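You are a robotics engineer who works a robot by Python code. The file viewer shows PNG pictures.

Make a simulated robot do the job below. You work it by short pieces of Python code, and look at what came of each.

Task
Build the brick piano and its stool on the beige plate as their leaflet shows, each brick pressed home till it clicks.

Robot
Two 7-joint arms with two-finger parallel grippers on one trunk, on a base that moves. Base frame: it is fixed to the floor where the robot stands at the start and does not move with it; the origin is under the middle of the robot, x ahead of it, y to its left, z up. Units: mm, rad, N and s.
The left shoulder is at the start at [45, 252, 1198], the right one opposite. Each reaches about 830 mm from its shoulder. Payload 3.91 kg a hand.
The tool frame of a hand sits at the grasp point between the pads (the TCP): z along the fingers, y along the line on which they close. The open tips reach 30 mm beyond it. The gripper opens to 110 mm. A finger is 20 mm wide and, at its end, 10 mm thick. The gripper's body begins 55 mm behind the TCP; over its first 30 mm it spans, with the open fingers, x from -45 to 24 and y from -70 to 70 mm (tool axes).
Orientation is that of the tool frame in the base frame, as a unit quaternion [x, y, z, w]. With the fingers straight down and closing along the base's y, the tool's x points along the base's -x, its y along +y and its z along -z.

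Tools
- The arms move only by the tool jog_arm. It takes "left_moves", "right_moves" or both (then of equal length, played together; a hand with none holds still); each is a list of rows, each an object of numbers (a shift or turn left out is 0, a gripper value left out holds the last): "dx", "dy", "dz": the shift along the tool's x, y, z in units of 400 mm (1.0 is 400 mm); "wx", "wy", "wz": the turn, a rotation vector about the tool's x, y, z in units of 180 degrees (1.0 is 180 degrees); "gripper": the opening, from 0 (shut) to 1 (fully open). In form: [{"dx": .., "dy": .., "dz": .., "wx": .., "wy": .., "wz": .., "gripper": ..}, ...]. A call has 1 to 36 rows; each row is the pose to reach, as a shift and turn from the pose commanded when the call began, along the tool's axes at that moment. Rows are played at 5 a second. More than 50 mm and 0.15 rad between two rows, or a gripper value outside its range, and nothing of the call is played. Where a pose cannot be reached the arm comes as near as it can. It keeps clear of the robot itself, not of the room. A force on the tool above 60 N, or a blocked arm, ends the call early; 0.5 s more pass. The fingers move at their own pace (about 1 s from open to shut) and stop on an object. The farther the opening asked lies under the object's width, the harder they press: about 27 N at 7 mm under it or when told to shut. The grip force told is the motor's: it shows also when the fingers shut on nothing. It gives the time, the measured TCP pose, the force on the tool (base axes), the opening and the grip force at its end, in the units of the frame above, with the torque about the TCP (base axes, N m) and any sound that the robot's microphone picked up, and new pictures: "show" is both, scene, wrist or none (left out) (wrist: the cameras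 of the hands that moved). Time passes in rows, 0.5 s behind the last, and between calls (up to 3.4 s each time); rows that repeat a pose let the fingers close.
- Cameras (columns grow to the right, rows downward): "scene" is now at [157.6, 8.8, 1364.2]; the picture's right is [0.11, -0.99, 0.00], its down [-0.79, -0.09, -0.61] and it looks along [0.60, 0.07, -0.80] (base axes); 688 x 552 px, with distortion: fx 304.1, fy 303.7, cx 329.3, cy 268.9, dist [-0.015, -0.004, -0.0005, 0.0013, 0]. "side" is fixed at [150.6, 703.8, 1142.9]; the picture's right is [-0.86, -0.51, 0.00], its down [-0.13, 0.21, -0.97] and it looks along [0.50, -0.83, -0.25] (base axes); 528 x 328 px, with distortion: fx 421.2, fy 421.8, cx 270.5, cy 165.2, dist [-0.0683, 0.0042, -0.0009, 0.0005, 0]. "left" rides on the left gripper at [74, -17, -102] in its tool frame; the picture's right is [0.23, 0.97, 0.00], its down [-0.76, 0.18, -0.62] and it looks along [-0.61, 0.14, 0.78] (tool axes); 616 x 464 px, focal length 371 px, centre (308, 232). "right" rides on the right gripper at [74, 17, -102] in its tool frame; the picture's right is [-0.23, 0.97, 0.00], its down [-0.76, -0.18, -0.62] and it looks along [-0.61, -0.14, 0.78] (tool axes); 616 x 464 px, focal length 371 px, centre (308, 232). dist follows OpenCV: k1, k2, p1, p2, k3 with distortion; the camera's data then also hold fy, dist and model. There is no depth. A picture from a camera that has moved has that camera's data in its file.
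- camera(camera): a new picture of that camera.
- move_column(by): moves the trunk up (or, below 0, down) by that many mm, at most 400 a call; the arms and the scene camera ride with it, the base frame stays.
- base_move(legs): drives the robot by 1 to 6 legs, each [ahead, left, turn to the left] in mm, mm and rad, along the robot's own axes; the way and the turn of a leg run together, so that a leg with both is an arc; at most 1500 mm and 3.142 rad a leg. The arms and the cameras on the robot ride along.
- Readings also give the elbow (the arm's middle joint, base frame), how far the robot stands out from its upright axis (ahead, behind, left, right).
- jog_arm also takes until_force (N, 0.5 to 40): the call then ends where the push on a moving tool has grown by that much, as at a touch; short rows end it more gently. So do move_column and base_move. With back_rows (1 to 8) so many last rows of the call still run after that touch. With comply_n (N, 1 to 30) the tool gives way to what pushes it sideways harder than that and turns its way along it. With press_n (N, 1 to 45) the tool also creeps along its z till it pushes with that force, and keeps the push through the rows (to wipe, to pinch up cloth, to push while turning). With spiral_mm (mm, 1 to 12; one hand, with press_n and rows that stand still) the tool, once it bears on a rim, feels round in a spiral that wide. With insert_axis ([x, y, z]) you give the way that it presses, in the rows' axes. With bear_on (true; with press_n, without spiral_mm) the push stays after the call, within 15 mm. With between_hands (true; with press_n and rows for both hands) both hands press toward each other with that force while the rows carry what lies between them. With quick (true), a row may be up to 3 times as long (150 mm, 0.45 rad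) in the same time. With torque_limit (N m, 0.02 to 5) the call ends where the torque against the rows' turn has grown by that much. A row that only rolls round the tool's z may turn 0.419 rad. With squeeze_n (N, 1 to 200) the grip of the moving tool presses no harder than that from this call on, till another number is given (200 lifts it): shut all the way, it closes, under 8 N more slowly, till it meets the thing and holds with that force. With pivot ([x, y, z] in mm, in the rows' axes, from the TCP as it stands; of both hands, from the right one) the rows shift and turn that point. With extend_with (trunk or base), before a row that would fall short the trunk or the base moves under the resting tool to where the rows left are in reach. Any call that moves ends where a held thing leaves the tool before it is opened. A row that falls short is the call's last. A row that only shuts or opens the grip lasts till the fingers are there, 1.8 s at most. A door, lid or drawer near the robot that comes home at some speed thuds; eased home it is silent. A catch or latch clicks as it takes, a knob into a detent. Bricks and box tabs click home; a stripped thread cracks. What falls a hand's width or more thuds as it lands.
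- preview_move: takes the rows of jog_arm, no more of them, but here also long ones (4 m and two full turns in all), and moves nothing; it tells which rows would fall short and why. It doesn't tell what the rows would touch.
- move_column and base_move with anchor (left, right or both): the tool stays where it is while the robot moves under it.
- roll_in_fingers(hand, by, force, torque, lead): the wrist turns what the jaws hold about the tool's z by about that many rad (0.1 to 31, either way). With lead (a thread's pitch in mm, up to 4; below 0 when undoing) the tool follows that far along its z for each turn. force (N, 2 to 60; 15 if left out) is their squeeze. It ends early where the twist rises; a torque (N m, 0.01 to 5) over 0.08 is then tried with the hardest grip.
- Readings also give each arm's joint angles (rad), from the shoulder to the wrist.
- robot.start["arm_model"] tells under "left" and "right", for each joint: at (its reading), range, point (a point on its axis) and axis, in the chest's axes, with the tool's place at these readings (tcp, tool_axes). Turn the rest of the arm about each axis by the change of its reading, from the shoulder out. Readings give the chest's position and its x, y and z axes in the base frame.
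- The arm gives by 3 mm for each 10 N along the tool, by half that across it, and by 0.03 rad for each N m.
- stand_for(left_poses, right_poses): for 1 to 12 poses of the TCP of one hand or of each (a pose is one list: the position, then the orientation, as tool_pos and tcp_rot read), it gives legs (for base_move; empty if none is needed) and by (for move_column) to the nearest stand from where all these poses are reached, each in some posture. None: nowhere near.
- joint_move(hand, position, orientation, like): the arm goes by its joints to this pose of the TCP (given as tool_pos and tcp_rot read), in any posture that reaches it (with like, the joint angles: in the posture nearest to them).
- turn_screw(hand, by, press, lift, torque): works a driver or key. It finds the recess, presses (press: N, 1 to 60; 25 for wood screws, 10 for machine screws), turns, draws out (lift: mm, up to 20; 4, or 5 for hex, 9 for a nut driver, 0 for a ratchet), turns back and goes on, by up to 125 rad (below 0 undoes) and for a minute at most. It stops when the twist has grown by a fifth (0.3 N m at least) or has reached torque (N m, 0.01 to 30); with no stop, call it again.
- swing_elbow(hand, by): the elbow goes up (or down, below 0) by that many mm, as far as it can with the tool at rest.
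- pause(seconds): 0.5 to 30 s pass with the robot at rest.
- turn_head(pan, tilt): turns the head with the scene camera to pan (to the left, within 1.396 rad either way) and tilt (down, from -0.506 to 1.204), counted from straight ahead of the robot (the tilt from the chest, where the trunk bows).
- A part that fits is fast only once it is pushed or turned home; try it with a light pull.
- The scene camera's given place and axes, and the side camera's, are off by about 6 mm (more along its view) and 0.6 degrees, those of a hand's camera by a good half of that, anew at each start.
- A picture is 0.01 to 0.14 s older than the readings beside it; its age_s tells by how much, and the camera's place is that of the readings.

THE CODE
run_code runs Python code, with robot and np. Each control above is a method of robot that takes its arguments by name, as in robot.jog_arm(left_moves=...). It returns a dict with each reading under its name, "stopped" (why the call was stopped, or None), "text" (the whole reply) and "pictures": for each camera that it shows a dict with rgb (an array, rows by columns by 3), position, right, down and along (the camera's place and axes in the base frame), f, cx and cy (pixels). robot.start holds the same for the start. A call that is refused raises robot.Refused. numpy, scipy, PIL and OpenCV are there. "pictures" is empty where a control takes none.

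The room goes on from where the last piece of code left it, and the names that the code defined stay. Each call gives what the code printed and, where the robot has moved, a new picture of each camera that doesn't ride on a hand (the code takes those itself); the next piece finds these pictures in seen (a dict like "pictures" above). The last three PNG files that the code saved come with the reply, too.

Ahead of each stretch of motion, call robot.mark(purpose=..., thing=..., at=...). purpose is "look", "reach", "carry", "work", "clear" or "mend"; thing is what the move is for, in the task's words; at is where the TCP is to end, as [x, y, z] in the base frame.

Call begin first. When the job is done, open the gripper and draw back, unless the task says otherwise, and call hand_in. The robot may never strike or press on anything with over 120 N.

Request:
begin()

```text
The code runs in /workdir/runs/start0.
time_s: 0.0
left_tool_pos: [415.1, 121.3, 1034.6]
left_tcp_rot: [-0.001, 1.0, -0.001, 0.0]
left_contact_force: [-0.4, -0.4, 0.4]
left_torque: [-0.02, 0.04, -0.03]
left_width: 110.2
left_grasp_force: 0.1
left_joint angles: [1.955, 0.616, -1.534, 2.018, 1.625, -1.609, 1.403]
left_elbow: [333.1, 418.3, 1209.6]
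right_tool_pos: [277.8, -112.1, 994.2]
right_tcp_rot: [0.0, 1.0, 0.0, 0.001]
right_contact_force: [0.1, 0.0, 0.6]
right_torque: [-0.01, 0.02, -0.02]
right_width: 110.0
right_grasp_force: 0.2
right_joint angles: [2.946, -0.037, -2.56, 2.461, -0.935, 0.325, -1.703]
right_elbow: [238.6, -224.5, 1468.3]
trunk travel left (down, up): [-455.0, 59.0]
robot x, y, heading: [-1.9, 0.5, 0.0]
stands out: [460.0, 280.0, 482.0, 315.0]
chest position: [25.8, 1.3, 1204.2]
chest axes: [[0.9408, 0.0, -0.3391], [0.0, 1.0, 0.0], [0.3391, 0.0, 0.9408]]
head pan, tilt: [0.113, 0.92]
at 0 s; pictures: scene, side
```

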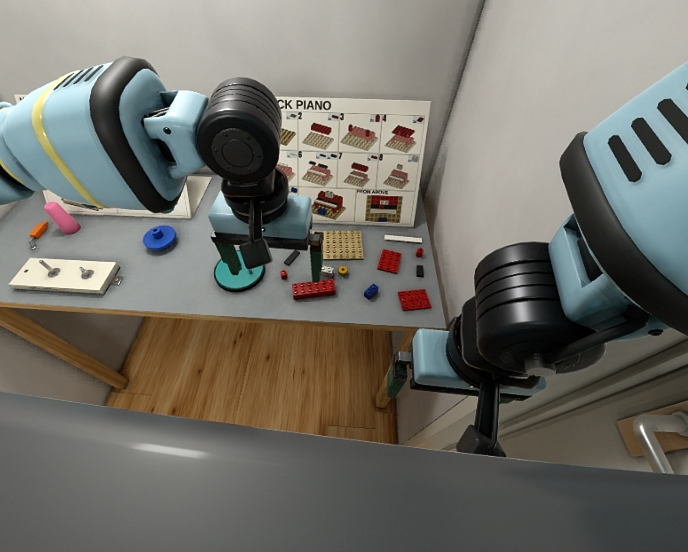

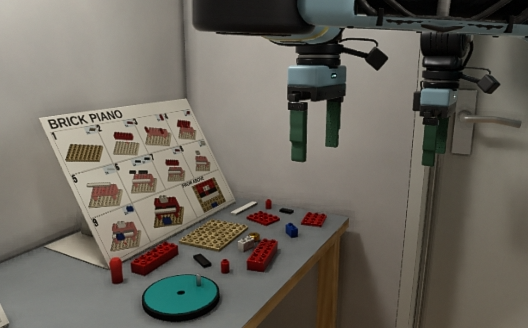

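```python
from PIL import Image
import cv2, json
print(robot.start.keys())
print(robot.start["arm_model"])
P={}
for c in ["scene","side","left","right"]:
    r=robot.camera(camera=c)
    p=r["pictures"][c]; P[c]=p
    print(c,{k:v for k,v in p.items() if k!='rgb'})
def up(p,box,s,name):
    im=Image.fromarray(p['rgb'] if isinstance(p,dict) else p).crop(box); im=im.resize((im.width*s,im.height*s),Image.LANCZOS); im.save(name)
up(P['side'],(20,80,360,328),4,'a.png')
up(P['scene'],(200,80,460,330),4,'b.png')
Image.fromarray(np.hstack([P['left']['rgb'],P['right']['rgb']])).save('c.png')
```

```text
dict_keys(['stopped', 'text', 'time_s', 'left_tool_pos', 'left_tcp_rot', 'left_contact_force', 'left_torque', 'left_width', 'left_grasp_force', 'left_joint angles', 'left_elbow', 'right_tool_pos', 'right_tcp_rot', 'right_contact_force', 'right_torque', 'right_width', 'right_grasp_force', 'right_joint angles', 'right_elbow', 'trunk travel left (down, up)', 'robot x, y, heading', 'stands out', 'chest position', 'chest axes', 'head pan, tilt', 'pictures', 'arm_model'])
{'left': {'at': [1.95477, 0.6168, -1.53432, 2.0169, 1.62403, -1.61007, 1.40307], 'range': [[-1.15192, 2.96706], [-0.40143, 2.56563], [-2.56563, 2.56563], [0.03491, 2.51327], [-2.86234, 2.86234], [-2.00713, 2.00713], [-3.00197, 3.00197]], 'point': [[20.0, 182.0, 0.0], [20.0, 252.0, 0.0], [95.5, 309.7, 30.5], [287.4, 420.0, 109.2], [328.9, 328.3, 130.0], [359.1, 122.5, 149.6], [377.8, 122.5, 97.9]], 'axis': [[0.0, -1.0, 0.0], [-0.3746, 0.0, 0.9272], [-0.7564, -0.5784, -0.3056], [0.3939, -0.0298, -0.9187], [-0.1448, 0.985, -0.094], [-0.9273, -0.1683, -0.3342], [-0.3391, 0.0001, 0.9407]], 'slides': [False, False, False, False, False, False, False], 'tcp': [423.5, 122.5, -29.1], 'tool_axes': [[-0.9407, -0.0014, -0.3391], [-0.0013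, 1.0, -0.0006], [0.3391, -0.0001, -0.9407]]}, 'right': {'at': [2.94559, -0.03735, -2.56005, 2.46022, -0.93602, 0.32533, -1.70431], 'range': [[-1.15192, 2.96706], [-0.40143, 2.56563], [-2.56563, 2.56563], [0.03491, 2.51327], [-2.86234, 2.86234], [-2.00713, 2.00713], [-3.00197, 3.00197]], 'point': [[20.0, -182.0, 0.0], [20.0, -252.0, 0.0], [39.4, -248.3, 97.9], [109.3, -223.1, 320.7], [167.6, -178.5, 248.8], [243.3, -112.3, 65.7], [262.0, -112.3, 14.0]], 'axis': [[0.0, -1.0, 0.0], [0.9808, 0.0, -0.1948], [0.1947, 0.0374, 0.9802], [-0.5449, 0.835, 0.0764], [0.3625, 0.3168, -0.8765], [-0.9319, 0.133, -0.3374], [0.3404, 0.0, -0.9403]], 'slides': [False, False, False, False, False, False, False], 'tcp': [308.0, -112.3, -112.9], 'tool_axes': [[-0.9403, -0.0001, -0.3404], [-0.0001, 1.0, 0.0], [0.3404, 0.0, -0.9403]]}}
scene {'position': array([ 157.6,    8.8, 1364.2]), 'right': array([ 0.1139, -0.9935,  0.    ]), 'down': array([-0.7898, -0.0906, -0.6067]), 'along': array([ 0.6027,  0.0691, -0.795 ]), 'f': 304.1, 'cx': 329.3, 'cy': 268.9, 'fy': 303.7, 'dist': array([-0.015 , -0.004 , -0.0005,  0.0013,  0.    ]), 'model': 'radial', 'age_s': 0.013}
side {'position': array([ 150.6,  703.8, 1142.9]), 'right': array([-0.8572, -0.5149,  0.    ]), 'down': array([-0.1263,  0.2103, -0.9694]), 'along': array([ 0.4992, -0.831 , -0.2454]), 'f': 421.2, 'cx': 270.5, 'cy': 165.2, 'fy': 421.8, 'dist': array([-0.0683,  0.0042, -0.0009,  0.0005,  0.    ]), 'model': 'radial', 'age_s': 0.028}
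left {'position': array([ 340. ,  105.5, 1136.2]), 'right': array([-2.283e-01,  9.736e-01,  3.000e-04]), 'down': array([0.7617, 0.1784, 0.6228]), 'along': array([ 0.6063,  0.1425, -0.7824]), 'f': 370.7, 'cx': 308.0, 'cy': 232.0, 'age_s': 0.043}
right {'position': array([ 204.4,  -94.7, 1095.9]), 'right': array([0.2277, 0.9738, 0.001 ]), 'down': array([ 0.76  , -0.1784,  0.625 ]), 'along': array([ 0.6087, -0.1416, -0.7807]), 'f': 370.7, 'cx': 308.0, 'cy': 232.0, 'age_s': 0.042}
at 0 s; pictures: a.png, b.png, c.png
```

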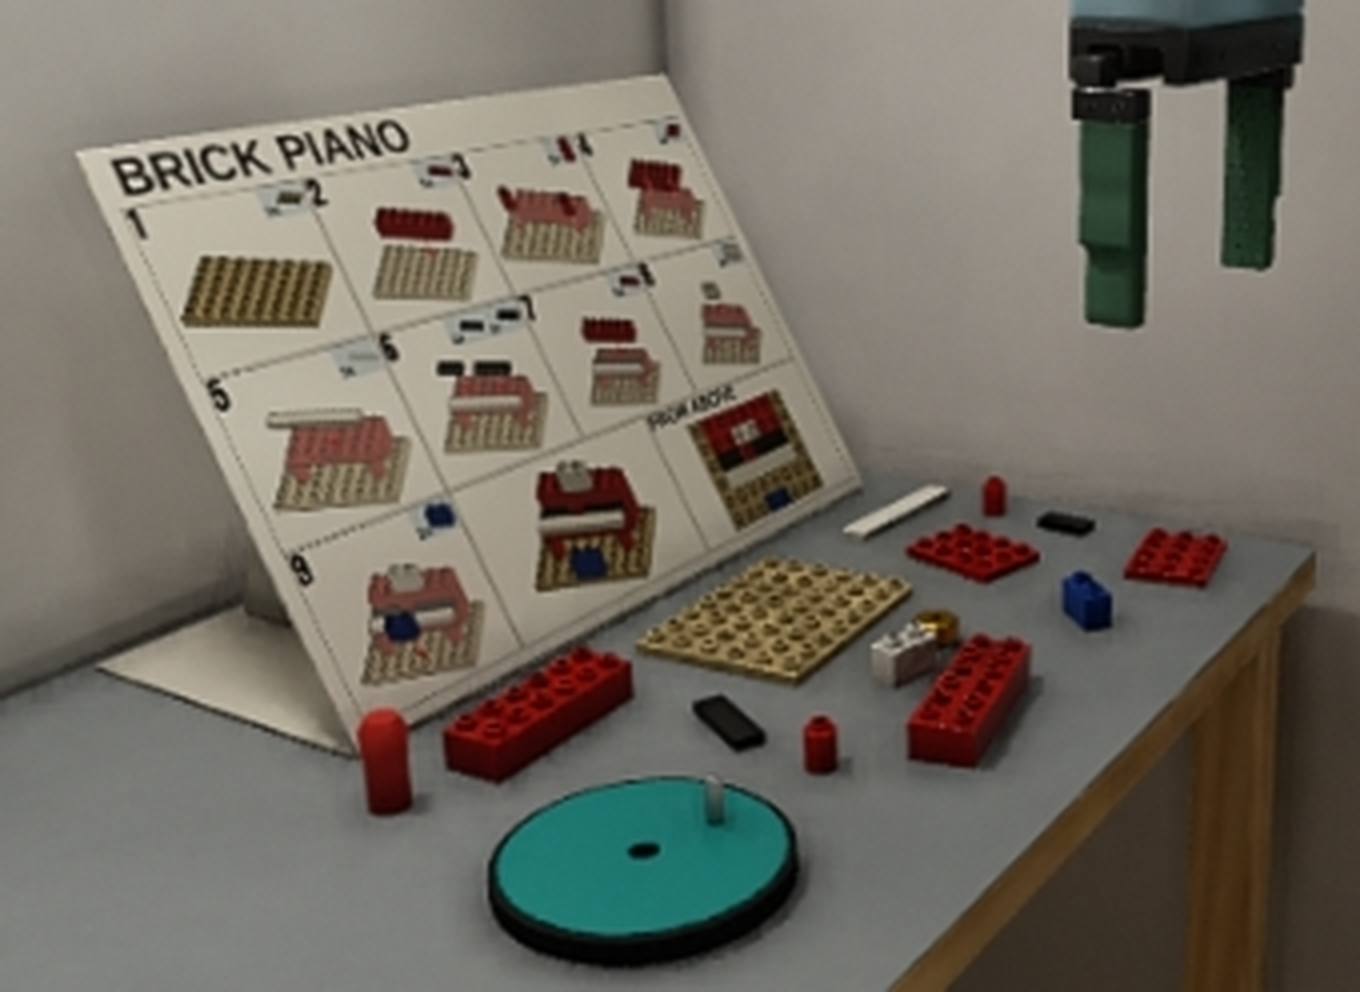

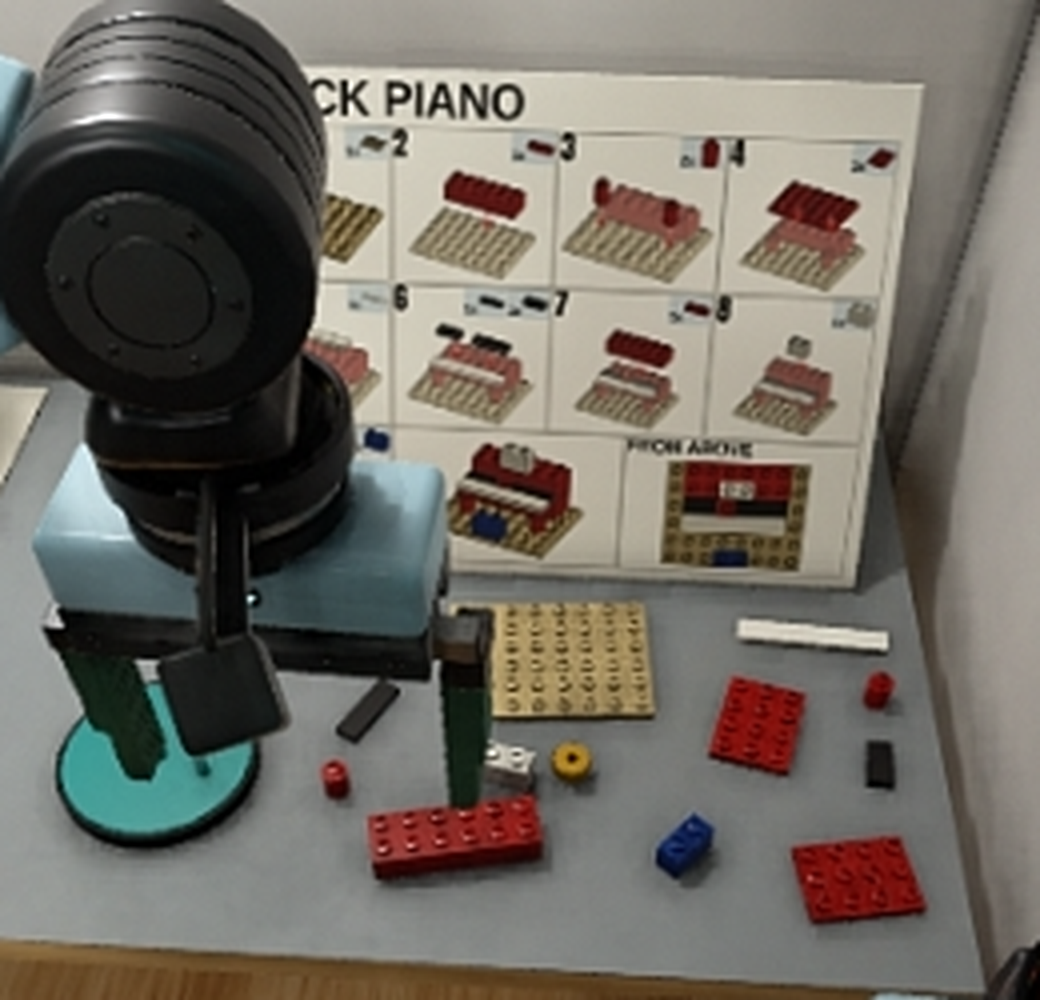

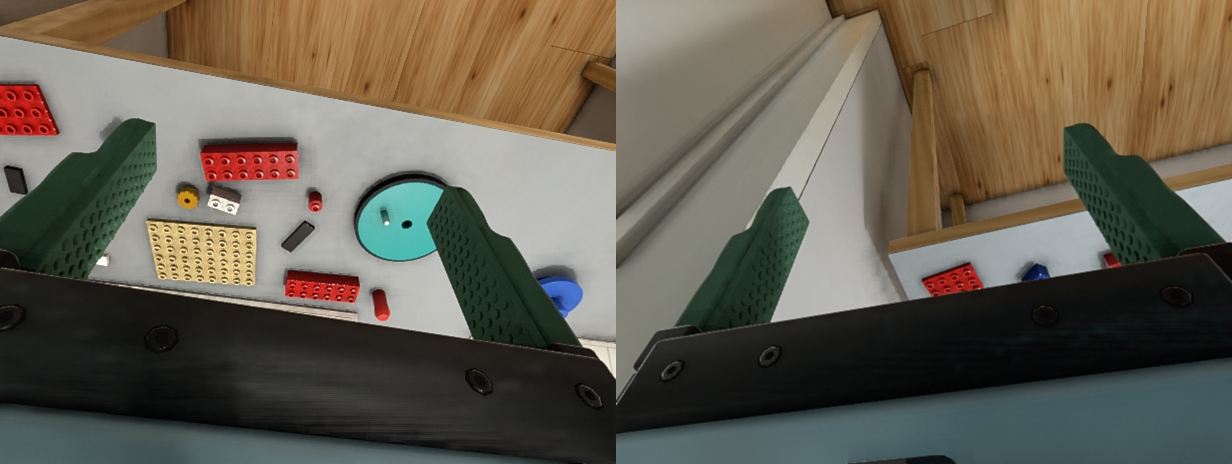

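```python
def Kd(p):
    K=np.array([[p['f'],0,p['cx']],[0,p.get('fy',p['f']),p['cy']],[0,0,1.]]); return K,np.array(p.get('dist',np.zeros(5)),float)
def Rm(p):
    R=np.array([p['right'],p['down'],p['along']],float)
    u,s,vt=np.linalg.svd(R); return u@vt
def ray(p,uv):
    K,d=Kd(p); x=cv2.undistortPoints(np.array(uv,float).reshape(-1,1,2),K,d).reshape(-1,2)
    v=np.c_[x,np.ones(len(x))]@Rm(p); return v/np.linalg.norm(v,axis=1,keepdims=True)
def onz(p,uv,z):
    v=ray(p,uv); o=np.array(p['position'],float); return o+v*((z-o[2])/v[:,2:3])
def proj(p,X):
    K,d=Kd(p); X=(np.array(X,float).reshape(-1,3)-p['position'])@Rm(p).T
    return cv2.projectPoints(X,np.zeros(3),np.zeros(3),K,d)[0].reshape(-1,2)
def tri(obs):
    A=np.zeros((3,3));b=np.zeros(3)
    for p,uv in obs:
        v=ray(p,uv)[0];M=np.eye(3)-np.outer(v,v);A+=M;b+=M@p['position']
    X=np.linalg.solve(A,b); return X,[np.round(proj(p,X)[0]-uv,1) for p,uv in obs]
np.set_printoptions(precision=2,suppress=True,linewidth=150)
# average multiple pictures to reduce grain
def avg(c,n=8):
    ps=[robot.camera(camera=c)['pictures'][c] for i in range(n)]
    p=dict(ps[-1]); p['rgb']=np.clip(np.mean([q['rgb'].astype(float) for q in ps],0)+.5,0,255).astype(np.uint8); return p
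for c in ['scene','side','left']: P[c]=avg(c)
up(P['left'],(0,60,420,340),3,'a.png')
up(P['scene'],(270,95,435,230),8,'b.png')
up(P['side'],(30,90,245,275),6,'c.png')
```

```text
at 0 s; pictures: a.png, b.png, c.png
```

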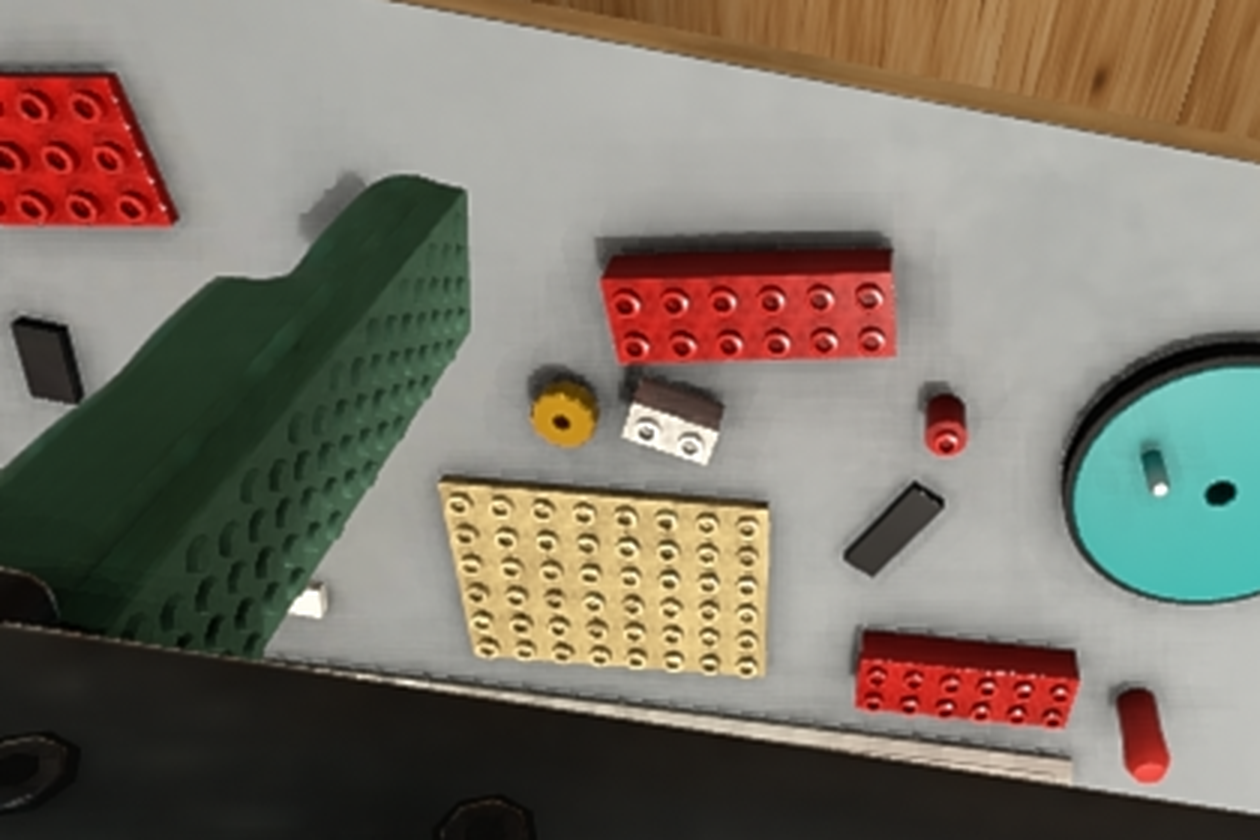

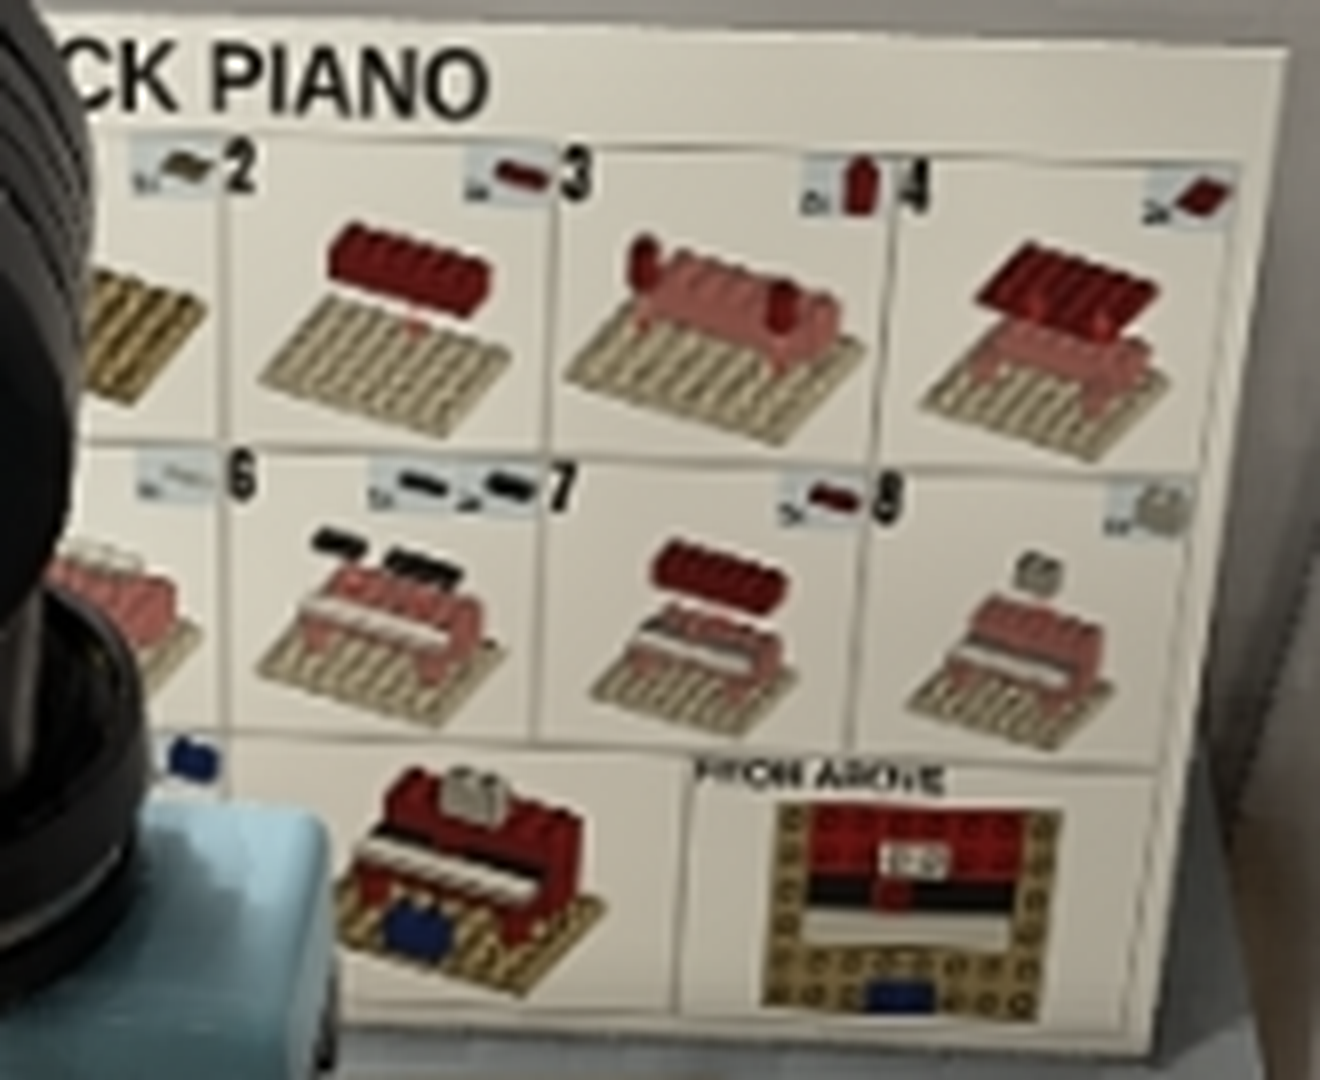

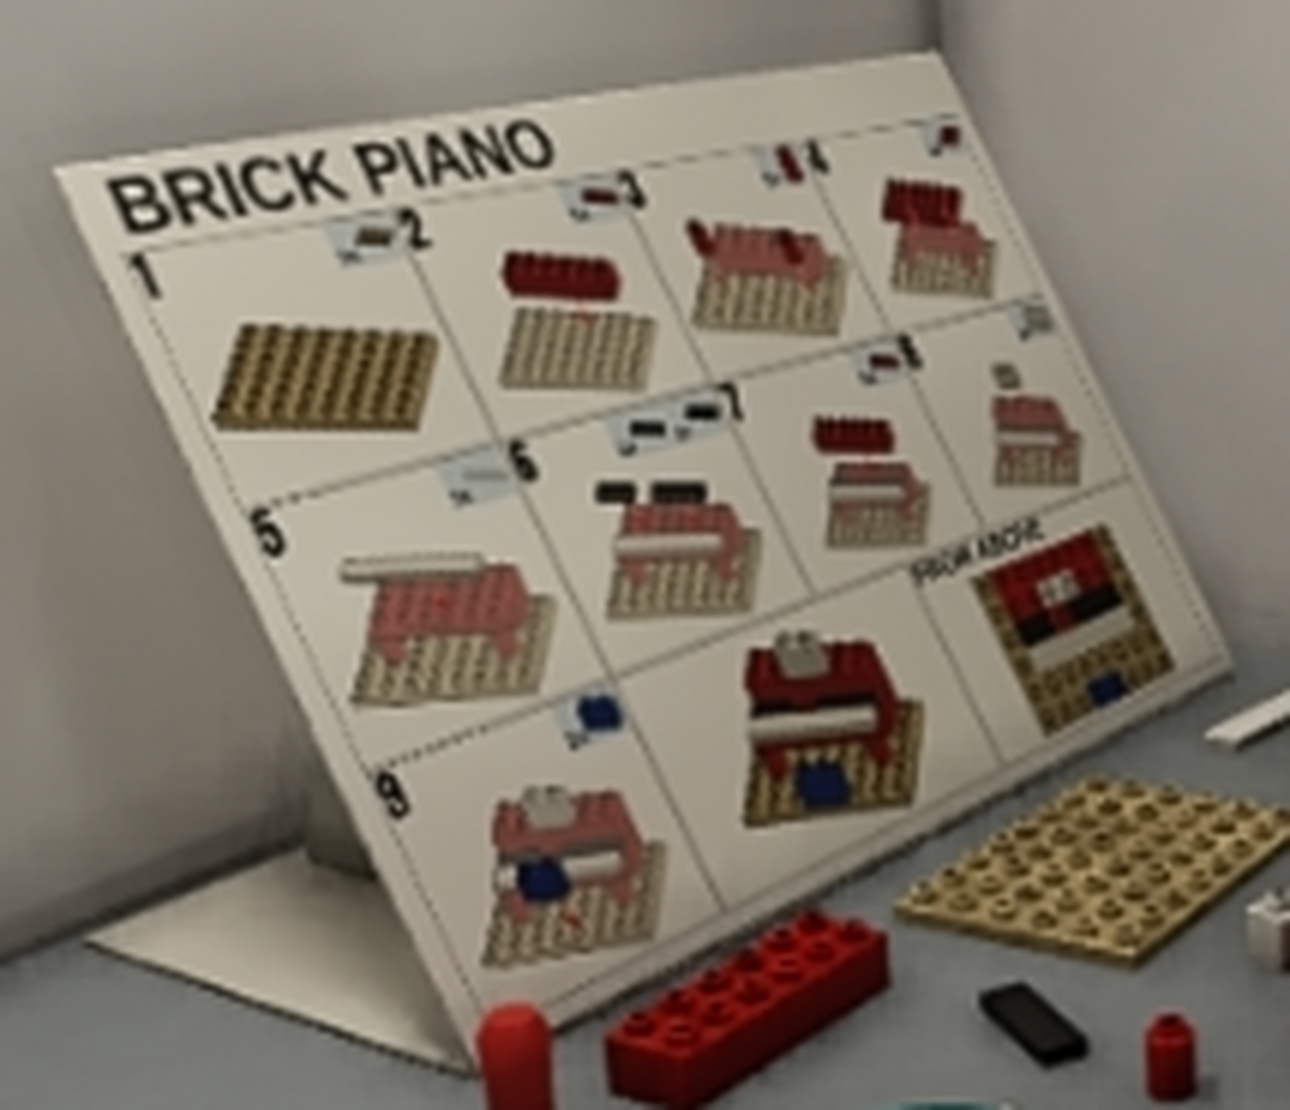

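```python
L=P['left'];S=P['scene'];D=P['side']
l=lambda x,y:np.array([x/3-.5,60+y/3-.5])
s=lambda x,y:np.array([200+x/4-.5,80+y/4-.5])
d=lambda x,y:np.array([20+x/4-.5,80+y/4-.5])
print('near right corner',tri([(L,l(440,482)),(S,s(655,713)),(D,d(912,585))]))
print('far right corner',tri([(L,l(476,657)),(S,s(646,603)),(D,d(770,560))]))
print('near left',tri([(L,l(769,507)),(D,d(798,678))]))
print('far left',tri([(L,l(765,677)),(D,d(638,645))]))
print('yellow',tri([(L,l(562,421)),(S,s(571,759)),(D,d(937,617))]))
print('round',tri([(L,l(946,440)),(S,s(334,768)),(D,d(820,720))]))
print('tile3',tri([(L,l(895,530)),(S,s(368,708)),(D,d(729,718))]))
print('tile2',tri([(L,l(47,362)),(S,s(880,762)),(D,d(1066,519))]))
up(P['scene'],(270,220,440,320),8,'b.png')
up(P['side'],(90,190,355,290),5,'c.png')
```

```text
near right corner (array([643.78, -20.93, 781.33]), [array([1. , 1.7]), array([0.3, 0. ]), array([0.8, 0.4])])
far right corner (array([737.95,  -9.59, 782.13]), [array([-0.1, -0.6]), array([-0.1, -0.1]), array([-0.2, -0.2])])
near left (array([625.34, 107.49, 781.79]), [array([0.1, 1. ]), array([0.5, 0.4])])
far left (array([721.11, 119.42, 782.51]), [array([-0. , -0.4]), array([-0.2, -0.2])])
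yellow (array([595.38,  27.52, 790.92]), [array([0.8, 1.3]), array([ 0.2, -0.2]), array([0.8, 0.5])])
round (array([566.67, 165.38, 798.9 ]), [array([-1. ,  1.7]), array([-0.5, -0.2]), array([1. , 0.9])])
tile3 (array([626.37, 158.5 , 781.72]), [array([-1.1,  1.3]), array([-0.5,  0.2]), array([0.5, 0.5])])
tile2 (array([ 620.02, -157.5 ,  782.21]), [array([2.9, 2.8]), array([0.6, 0.1]), array([1.2, 0.2])])
at 0 s; pictures: b.png, c.png
```

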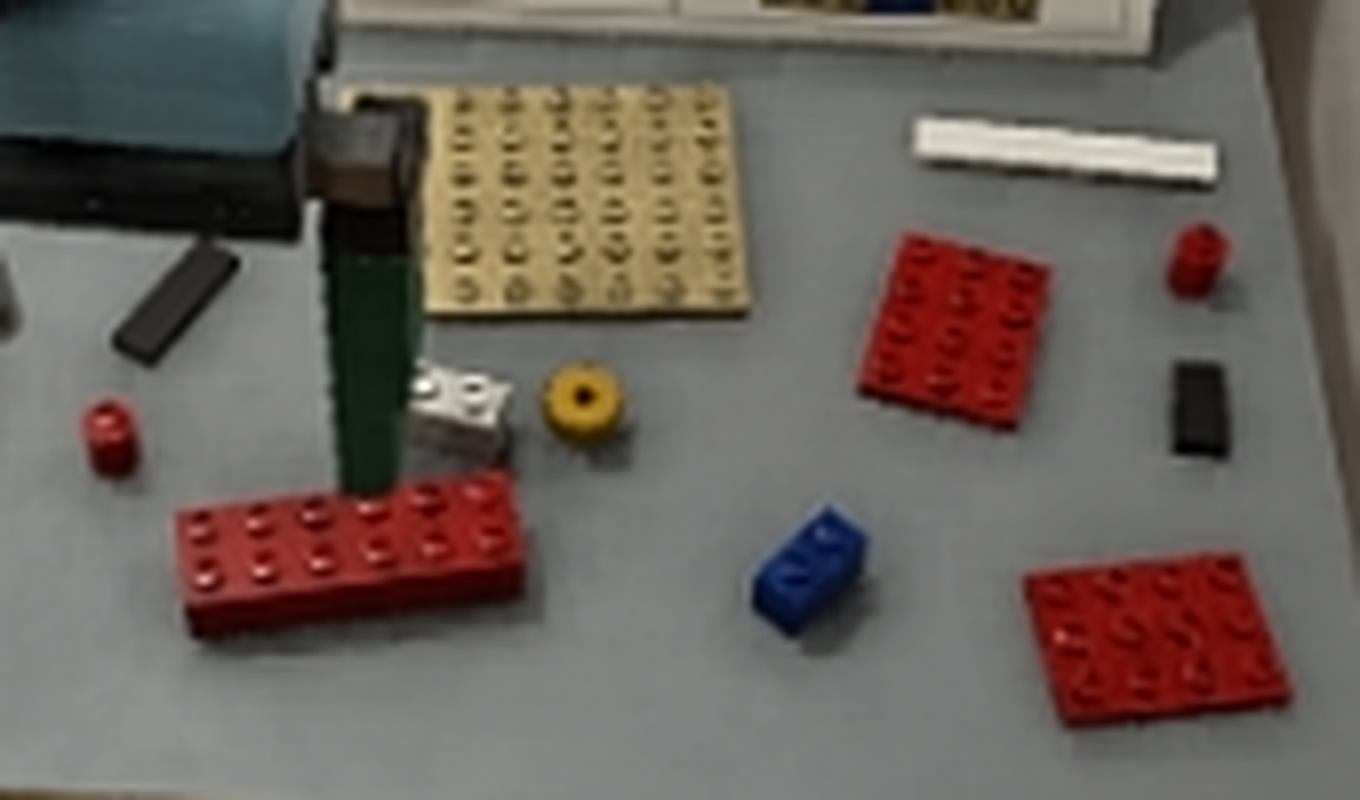

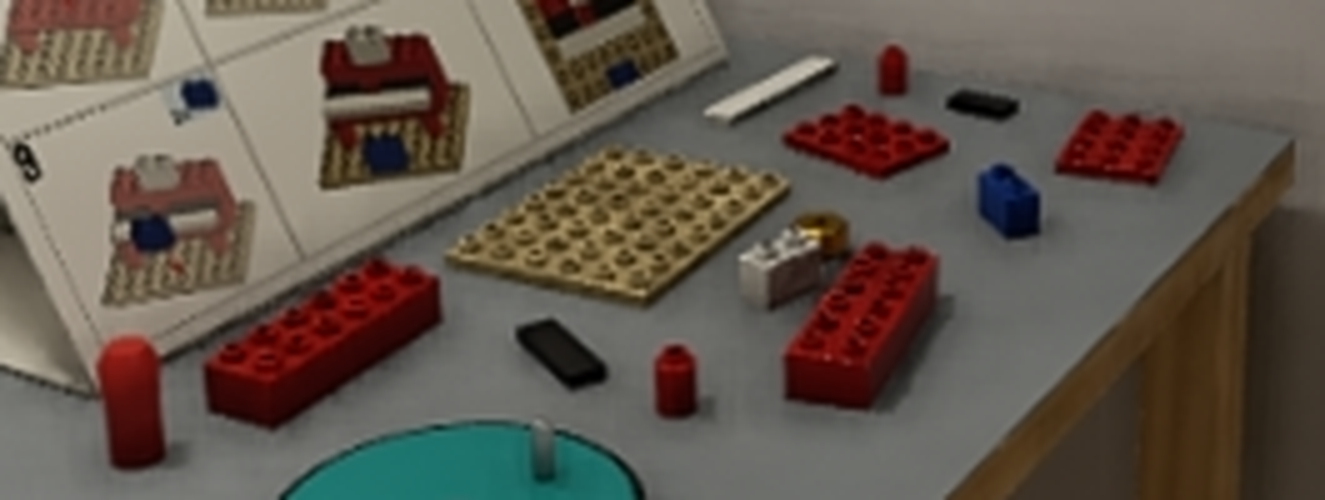

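```python
s8=lambda x,y:np.array([270+x/8-.5,220+y/8-.5])
d5=lambda x,y:np.array([90+x/5-.5,190+y/5-.5])
def quad(name,p,pts,z):
    X=onz(p,pts,z); c=X.mean(0); e1=(X[1]-X[0]+X[2]-X[3])/2; e2=(X[3]-X[0]+X[2]-X[1])/2
    print(name,c,'len',np.linalg.norm(e1).round(1),np.linalg.norm(e2).round(1),'ang',np.degrees(np.arctan2(e1[1],e1[0])).round(1),np.degrees(np.arctan2(e2[1],e2[0])).round(1))
quad('brickA',S,[s8(175,513),s8(513,472),s8(527,560),s8(186,605)],796)
quad('brickA',L,[l(896,356),l(619,365),l(601,279),l(893,273)],796)
quad('brickB',L,[l(1066,727),l(857,708),l(862,660),l(1079,678)],796)
quad('plate1',S,[s8(905,232),s8(1054,268),s8(1016,422),s8(857,385)],783)
quad('plate2',S,[s8(1025,575),s8(1243,553),s8(1293,698),s8(1062,718)],783)
quad('white6',S,[s8(914,118),s8(1217,144),s8(1217,178),s8(912,153)],783)
quad('tile2',S,[s8(1175,362),s8(1224,362),s8(1229,450),s8(1175,448)],783)
quad('tile3',S,[s8(205,240),s8(241,256),s8(152,358),s8(112,340)],783)
quad('blue',S,[s8(830,507),s8(869,540),s8(792,608),s8(752,578)],796)
quad('white2',L,[l(633,404),l(720,428),l(709,465),l(622,438)],796)
print('round2',tri([(S,s8(1203,240)),(D,d5(893,48))]))
print('yellow',onz(S,[s8(584,396)],791),'redpeg',tri([(L,l(1150,765)),(D,d5(128,345))]))
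print('table corners',onz(S,[s(985,990),s(0,940),s(880,440)],777))
print('leaflet',tri([(S,s(856,588)),(D,d(863,488))]),tri([(S,s(923,85)),(D,d(665,75))]),onz(D,[d(358,757)],777))
print('wall/floor',onz(S,[[400,440],[470,470]],0))
print('teal',tri([(L,l(1220,492)),(D,d(643,850))]))
```

```text
brickA [534.45  88.04 796.  ] len 96.2 30.9 ang -74.7 -165.1
brickA [532.77  89.82 796.  ] len 97.7 32.4 ang -75.1 -166.1
brickB [697.61 208.43 796.  ] len 96.3 31.9 ang -84.1 -172.7
plate1 [642.11 -84.01 783.  ] len 47.8 64.1 ang -101.1 167.9
plate2 [ 536.03 -138.41  783.  ] len 64.3 47.4 ang -77.4 -168.3
white6 [ 720.74 -118.8   783.  ] len 98.1 15.6 ang -90.1 177.1
tile2 [ 619.22 -156.15  783.  ] len 15.4 33.1 ang -84.8 177.6
tile3 [625.48 156.19 783.  ] len 14.1 47.9 ang -112.5 154.8
blue [542.08 -40.7  796.  ] len 14.7 33.1 ang -129.6 141.2
white2 [586.73  67.16 796.  ] len 32.5 17.0 ang 82.7 -8.5
round2 (array([ 672.97, -156.33,  799.23]), [array([-0.1, -0.6]), array([0.5, 0.4])])
yellow [[595.44  27.51 791.  ]] redpeg (array([700.42, 292.39, 819.93]), [array([0.1, 1. ]), array([0.5, 0.6])])
table corners [[ 476.49 -203.36  777.  ]
 [ 445.47  327.85  777.  ]
 [ 935.92 -177.73  777.  ]]
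leaflet (array([ 772.52, -150.89,  777.67]), [array([-0., -0.]), array([0., 0.])]) (array([ 919.32, -140.35, 1041.9 ]), [array([-0. , -0.1]), array([0. , 0.1])]) [[752.55 269.74 777.  ]]
wall/floor [[ 374.91 -247.73    0.  ]
 [ 301.5  -508.53    0.  ]]
teal (array([569.89, 277.54, 791.43]), [array([0. , 0.9]), array([0.5, 0.4])])
at 0 s; pictures: none, as the robot has not moved
```

```python
P['right']=avg('right',4)
up(P['scene'],(330,0,688,552),2,'a.png')
up(P['right'],(0,0,616,464),2,'b.png')
up(P['side'],(160,0,528,328),3,'c.png')
from scipy.spatial.transform import Rotation as Ro
def Rdown(yaw):  # yaw deg: 0 = closing along base y, camera toward robot
    return Ro.from_euler('z',yaw,degrees=True)*Ro.from_quat([0,1,0,0])
def pose(p,yaw): return list(map(float,p))+list(map(float,Rdown(yaw).as_quat()))
allp=[pose([534,89,815],15),pose([698,208,815],6),pose([566,165,815],0),pose([673,-156,815],0),pose([642,-84,808],-11),pose([536,-138,808],13),pose([721,-119,808],0),pose([619,-156,808],-90),pose([625,157,808],-113),pose([542,-41,815],-39),pose([714,53,900],7),pose([682,49,820],-83)]
print(robot.stand_for(left_poses=allp))
print(robot.stand_for(right_poses=allp))
```

```text
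{'stopped': None, 'text': 'legs: [[75.0, 0.0, 0.0], [0.0, 0.0, -0.524]]\nby: -200.0', 'legs': [[75.0, 0.0, 0.0], [0.0, 0.0, -0.524]], 'by': -200.0, 'pictures': {}}
{'stopped': None, 'text': 'legs: [[225.0, 225.0, 0.0]]\nby: 0.0', 'legs': [[225.0, 225.0, 0.0]], 'by': 0.0, 'pictures': {}}
at 0 s; pictures: scene, side, a.png, b.png, c.png
```

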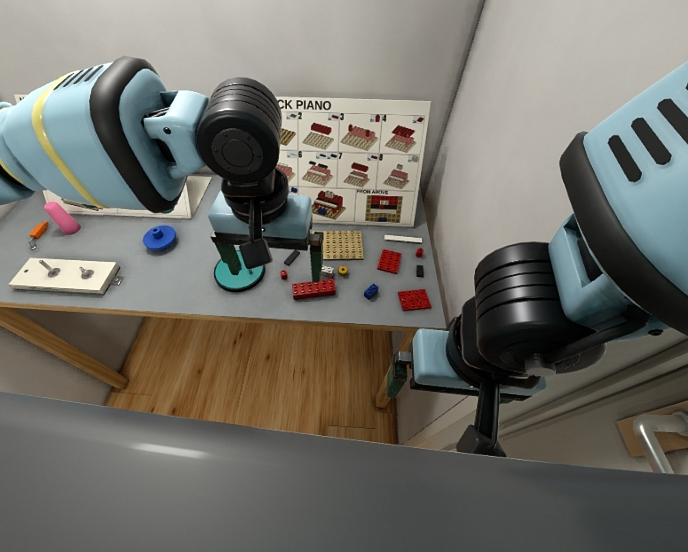

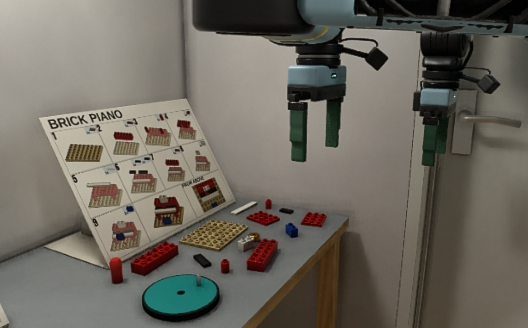

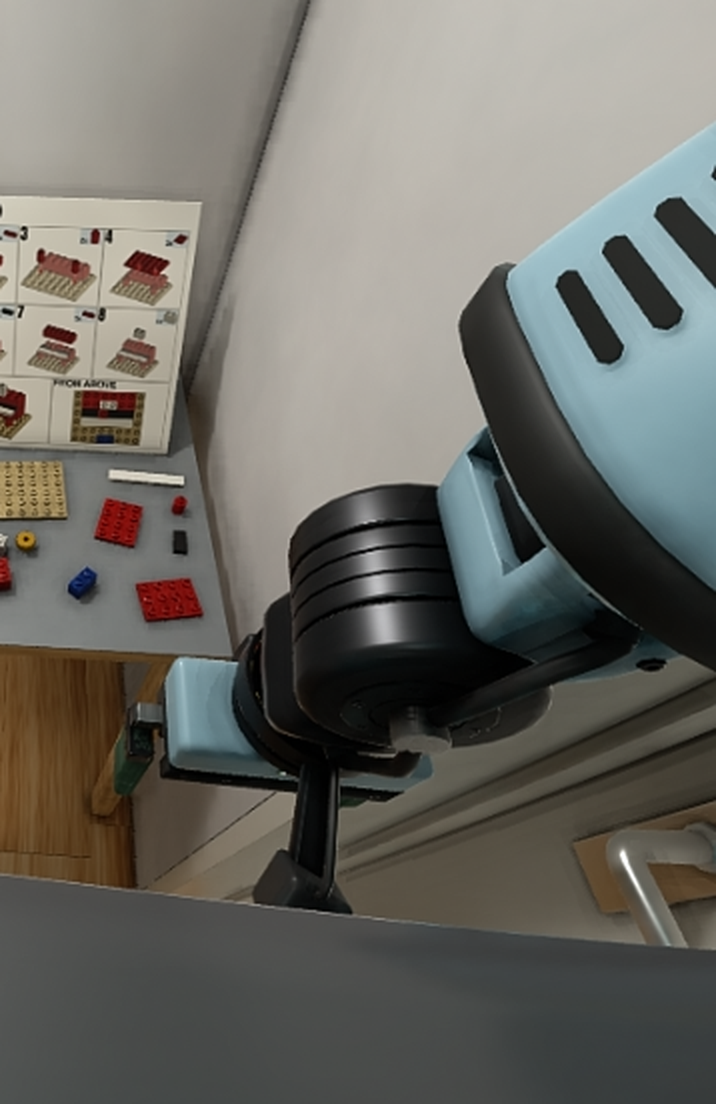

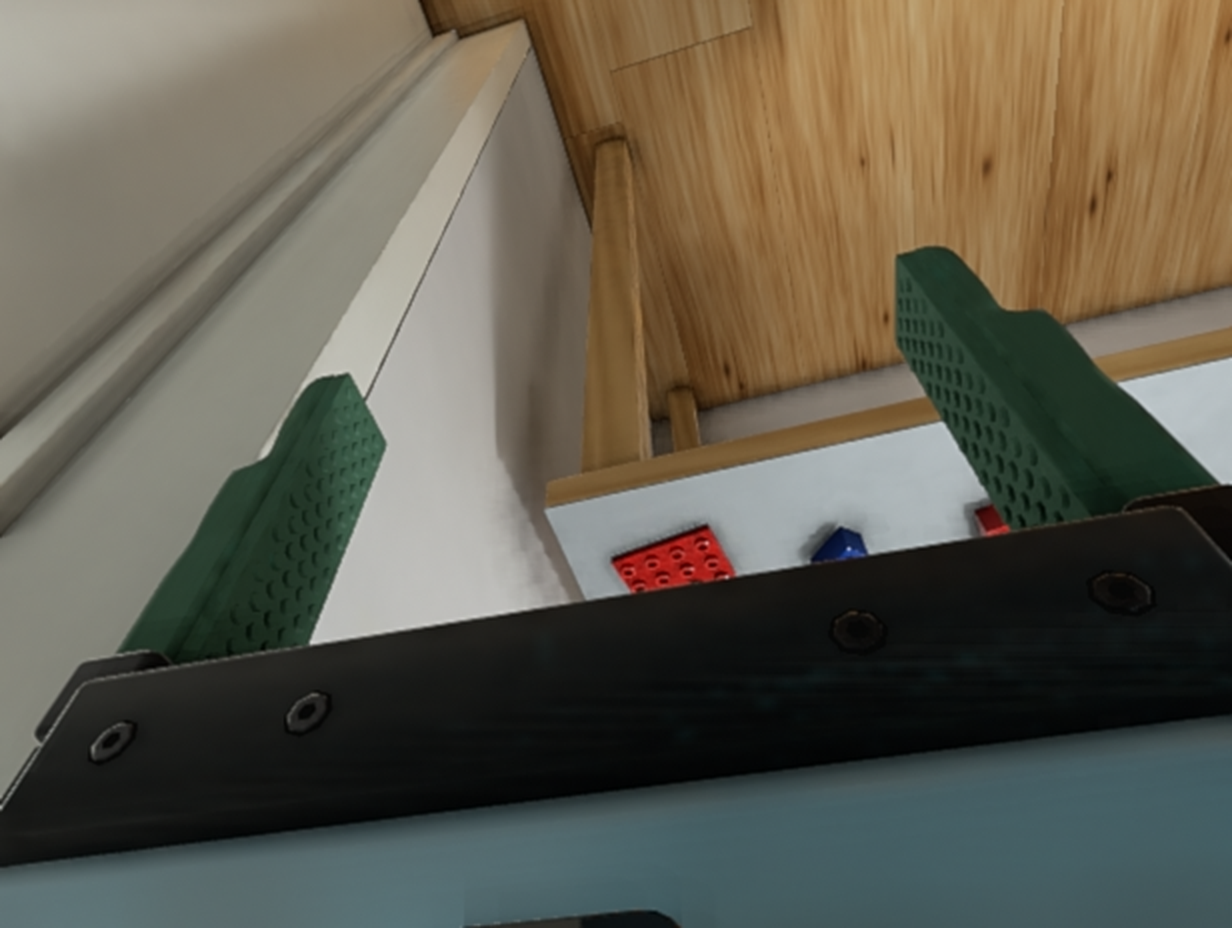

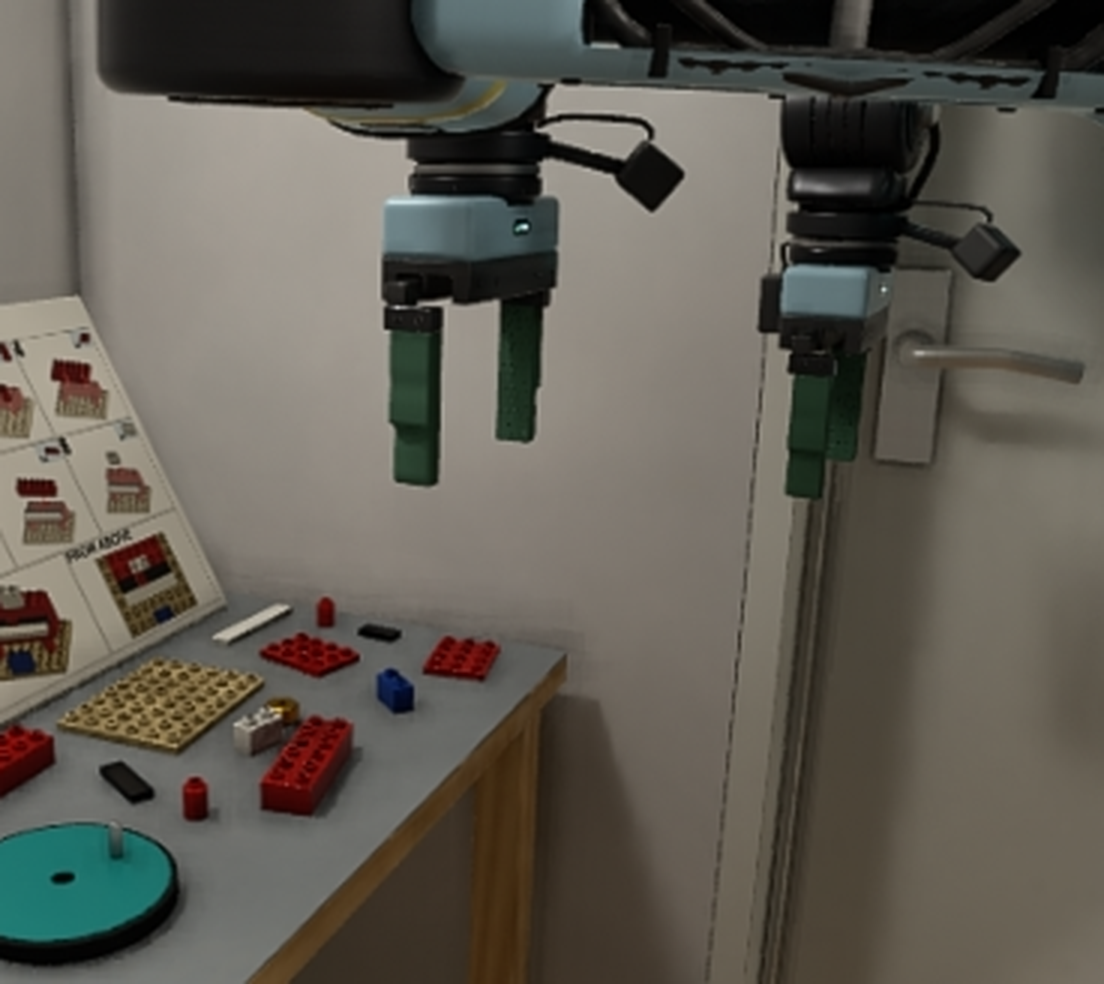

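```python
R_=P['right']
r2=lambda x,y:np.array([x/2-.5,y/2-.5])
print('floor-wall',onz(R_,[r2(530,50),r2(590,225),r2(525,20),r2(455,35),r2(432,35),r2(420,0),r2(610,135),r2(682,390),r2(720,405),r2(1200,292)],0))
print('handle',tri([(S,[330+625/2,850/2]),(D,[160+915/3,355/3])]))
# room corner
v=ray(S,[[330+305/2,0],[330+187/2,390/2]]); print(onz(S,[[330+187/2,390/2]],777))
print(tri([(S,[330+270/2,130/2]),(D,[160+75/3,230/3])]))
print(robot.start['text'])
```

```text
floor-wall [[ 356.17 -245.9     0.  ]
 [ 599.5  -227.69    0.  ]
 [ 322.24 -241.97    0.  ]
 [ 317.66 -335.17    0.  ]
 [ 310.89 -364.11    0.  ]
 [ 271.24 -364.19    0.  ]
 [ 482.07 -168.56    0.  ]
 [ 921.06 -144.25    0.  ]
 [ 967.68  -83.96    0.  ]
 [ 927.07  693.44    0.  ]]
handle (array([ 253.42, -311.56, 1016.59]), [array([-0.2, -0.7]), array([0.3, 0.1])])
[[ 911.04 -187.92  777.  ]]
(array([ 984.7 , -211.82, 1095.73]), [array([0. , 0.7]), array([-0.3, -0.5])])
time_s: 0.0
left_tool_pos: [415.1, 121.3, 1034.6]
left_tcp_rot: [-0.001, 1.0, -0.001, 0.0]
left_contact_force: [-0.4, -0.4, 0.4]
left_torque: [-0.02, 0.04, -0.03]
left_width: 110.2
left_grasp_force: 0.1
left_joint angles: [1.955, 0.616, -1.534, 2.018, 1.625, -1.609, 1.403]
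left_elbow: [333.1, 418.3, 1209.6]
right_tool_pos: [277.8, -112.1, 994.2]
right_tcp_rot: [0.0, 1.0, 0.0, 0.001]
right_contact_force: [0.1, 0.0, 0.6]
right_torque: [-0.01, 0.02, -0.02]
right_width: 110.0
right_grasp_force: 0.2
right_joint angles: [2.946, -0.037, -2.56, 2.461, -0.935, 0.325, -1.703]
right_elbow: [238.6, -224.5, 1468.3]
trunk travel left (down, up): [-455.0, 59.0]
robot x, y, heading: [-1.9, 0.5, 0.0]
stands out: [460.0, 280.0, 482.0, 315.0]
chest position: [25.8, 1.3, 1204.2]
chest axes: [[0.9408, 0.0, -0.3391], [0.0, 1.0, 0.0], [0.3391, 0.0, 0.9408]]
head pan, tilt: [0.113, 0.92]
at 0 s; pictures: none, as the robot has not moved
```

```python
from scipy.optimize import least_squares
AM=robot.start['arm_model']['left']
def fk(q,AM=AM):
    R=np.eye(3);t=np.zeros(3);pts=[]
    for i in range(7):
        a=np.array(AM['axis'][i]);p=np.array(AM['point'][i]);pts.append(R@p+t)
        Ri=Ro.from_rotvec(a/np.linalg.norm(a)*(q[i]-AM['at'][i])).as_matrix()
        t=t+R@(p-Ri@p);R=R@Ri
    return R@np.array(AM['tcp'])+t,R@np.array(AM['tool_axes']).T,pts
CH=np.array(robot.start['chest axes']).T;CP=np.array(robot.start['chest position'])-[-1.9,.5,0]
lo,hi=np.array(AM['range']).T
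def ik(p,yaw,b,q0):
    Rb=Ro.from_euler('z',b[2]).as_matrix();Rc=Rb@CH;pc=Rb@CP+[b[0],b[1],0]
    Rt=Rdown(yaw).as_matrix()
    def f(q):
        x,R,_=fk(q);return np.r_[(Rc@x+pc-p),200*Ro.from_matrix(Rt.T@Rc@R).as_rotvec(),0.5*(q-q0)]
    r=least_squares(f,np.clip(q0,lo+.06,hi-.06),bounds=(lo+.05,hi-.05));pts=fk(r.x)[2]
    return r.x,np.linalg.norm(r.fun[:6]),Rc@pts[3]+pc,np.linalg.norm(pts[5]-pts[1])
T=[('A',[534,89,815],-75),('A',[534,89,815],15),('B',[698,208,815],-84),('B',[698,208,815],6),('r1',[566,165,815],7),('r2',[673,-156,815],-87),('p1',[642,-84,808],-102),('p2',[536,-138,808],13),('w6',[721,-119,808],0),('t2',[619,-156,808],-90),('t3',[625,157,808],65),('blue',[542,-41,815],51),('w2',[587,67,815],-98),('pl',[714,53,900],7),('pl',[682,49,820],-83)]
for b in [(134,126,-.7),(150,120,-.7)]:
    print(b)
    for n,p,y in T:
        q,e,el,dd=ik(np.array(p,float),y,b,np.array(AM['at']));print(n,y,q,round(e,1),el.round(),round(dd))
```

```text
(134, 126, -0.7)
A -75 [ 1.63  0.93 -1.94  2.2   1.06 -1.22  0.79] 0.0 [ 654.  347. 1125.] 343
A 15 [ 1.44  0.96 -1.71  2.2   1.02 -1.32  2.29] 0.0 [ 642.  364. 1095.] 343
B -84 [ 1.65  1.32 -1.87  1.9   1.3  -1.07 -0.1 ] 0.0 [ 616.  462. 1159.] 421
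B 6 [ 1.59  1.32 -1.8   1.9   1.29 -1.09  1.47] 0.0 [ 614.  464. 1155.] 421
r1 7 [ 1.48  1.22 -1.8   2.26  1.02 -1.2   1.99] 0.0 [ 623.  441. 1132.] 327
r2 -87 [ 1.64  0.26 -1.71  0.98  1.46 -1.25 -0.06] 0.0 [ 611.  130. 1104.] 593
p1 -102 [ 1.66  0.5  -1.79  1.42  1.39 -1.2  -0.1 ] 0.0 [ 644.  202. 1113.] 524
p2 13 [ 1.56  0.31 -1.68  1.48  1.24 -1.33  2.15] 0.0 [ 612.  150. 1080.] 514
w6 0 [ 1.61  0.34 -1.66  0.94  1.45 -1.25  1.33] 0.0 [ 622.  156. 1099.] 598
t2 -90 [ 1.64  0.27 -1.75  1.18  1.41 -1.24  0.08] 0.0 [ 613.  134. 1103.] 566
t3 65 [ 1.45  1.21 -1.7   2.07  1.13 -1.17  2.8 ] 0.0 [ 624.  437. 1129.] 378
blue 51 [ 1.45  0.6  -1.58  1.84  1.12 -1.42  2.87] 0.0 [ 636.  247. 1065.] 436
w2 -98 [ 1.69  0.91 -1.93  2.03  1.18 -1.16  0.22] 0.0 [ 658.  337. 1137.] 389
pl 7 [ 1.74  0.96 -1.65  1.73  1.43 -1.37  1.61] 0.0 [ 659.  349. 1157.] 462
pl -83 [ 1.67  0.89 -1.81  1.72  1.34 -1.17  0.14] 0.0 [ 658.  330. 1135.] 464
(150, 120, -0.7)
A -75 [ 1.62  0.93 -1.95  2.25  1.02 -1.23  0.84] 0.0 [ 669.  340. 1123.] 331
A 15 [ 1.42  0.96 -1.71  2.25  0.99 -1.34  2.34] 0.0 [ 656.  359. 1091.] 331
B -84 [ 1.64  1.34 -1.88  1.96  1.26 -1.07 -0.06] 0.0 [ 627.  465. 1161.] 406
B 6 [ 1.58  1.35 -1.81  1.96  1.26 -1.08  1.51] 0.0 [ 625.  466. 1157.] 406
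r1 7 [ 1.46  1.23 -1.81  2.31  0.97 -1.21  2.04] 0.0 [ 637.  438. 1130.] 314
r2 -87 [ 1.65  0.29 -1.72  1.09  1.44 -1.25  0.01] 0.0 [ 632.  133. 1106.] 579
p1 -102 [ 1.66  0.52 -1.81  1.49  1.37 -1.2  -0.04] 0.0 [ 662.  201. 1115.] 511
p2 13 [ 1.55  0.32 -1.68  1.54  1.22 -1.35  2.21] 0.0 [ 628.  146. 1077.] 502
w6 0 [ 1.61  0.39 -1.67  1.05  1.42 -1.25  1.41] 0.0 [ 644.  162. 1099.] 584
t2 -90 [ 1.65  0.29 -1.77  1.26  1.4  -1.24  0.15] 0.0 [ 632.  134. 1104.] 553
t3 65 [ 1.44  1.23 -1.71  2.13  1.09 -1.18  2.85] 0.0 [ 638.  436. 1129.] 364
blue 51 [ 1.43  0.6  -1.57  1.89  1.09 -1.44  2.91] 0.0 [ 650.  243. 1060.] 424
w2 -98 [ 1.69  0.92 -1.95  2.08  1.15 -1.17  0.27] 0.0 [ 673.  332. 1137.] 375
pl 7 [ 1.73  0.99 -1.65  1.8   1.42 -1.37  1.66] 0.0 [ 673.  352. 1157.] 445
pl -83 [ 1.68  0.91 -1.83  1.79  1.31 -1.17  0.2 ] 0.0 [ 674.  331. 1136.] 449
at 0 s; pictures: none, as the robot has not moved
```

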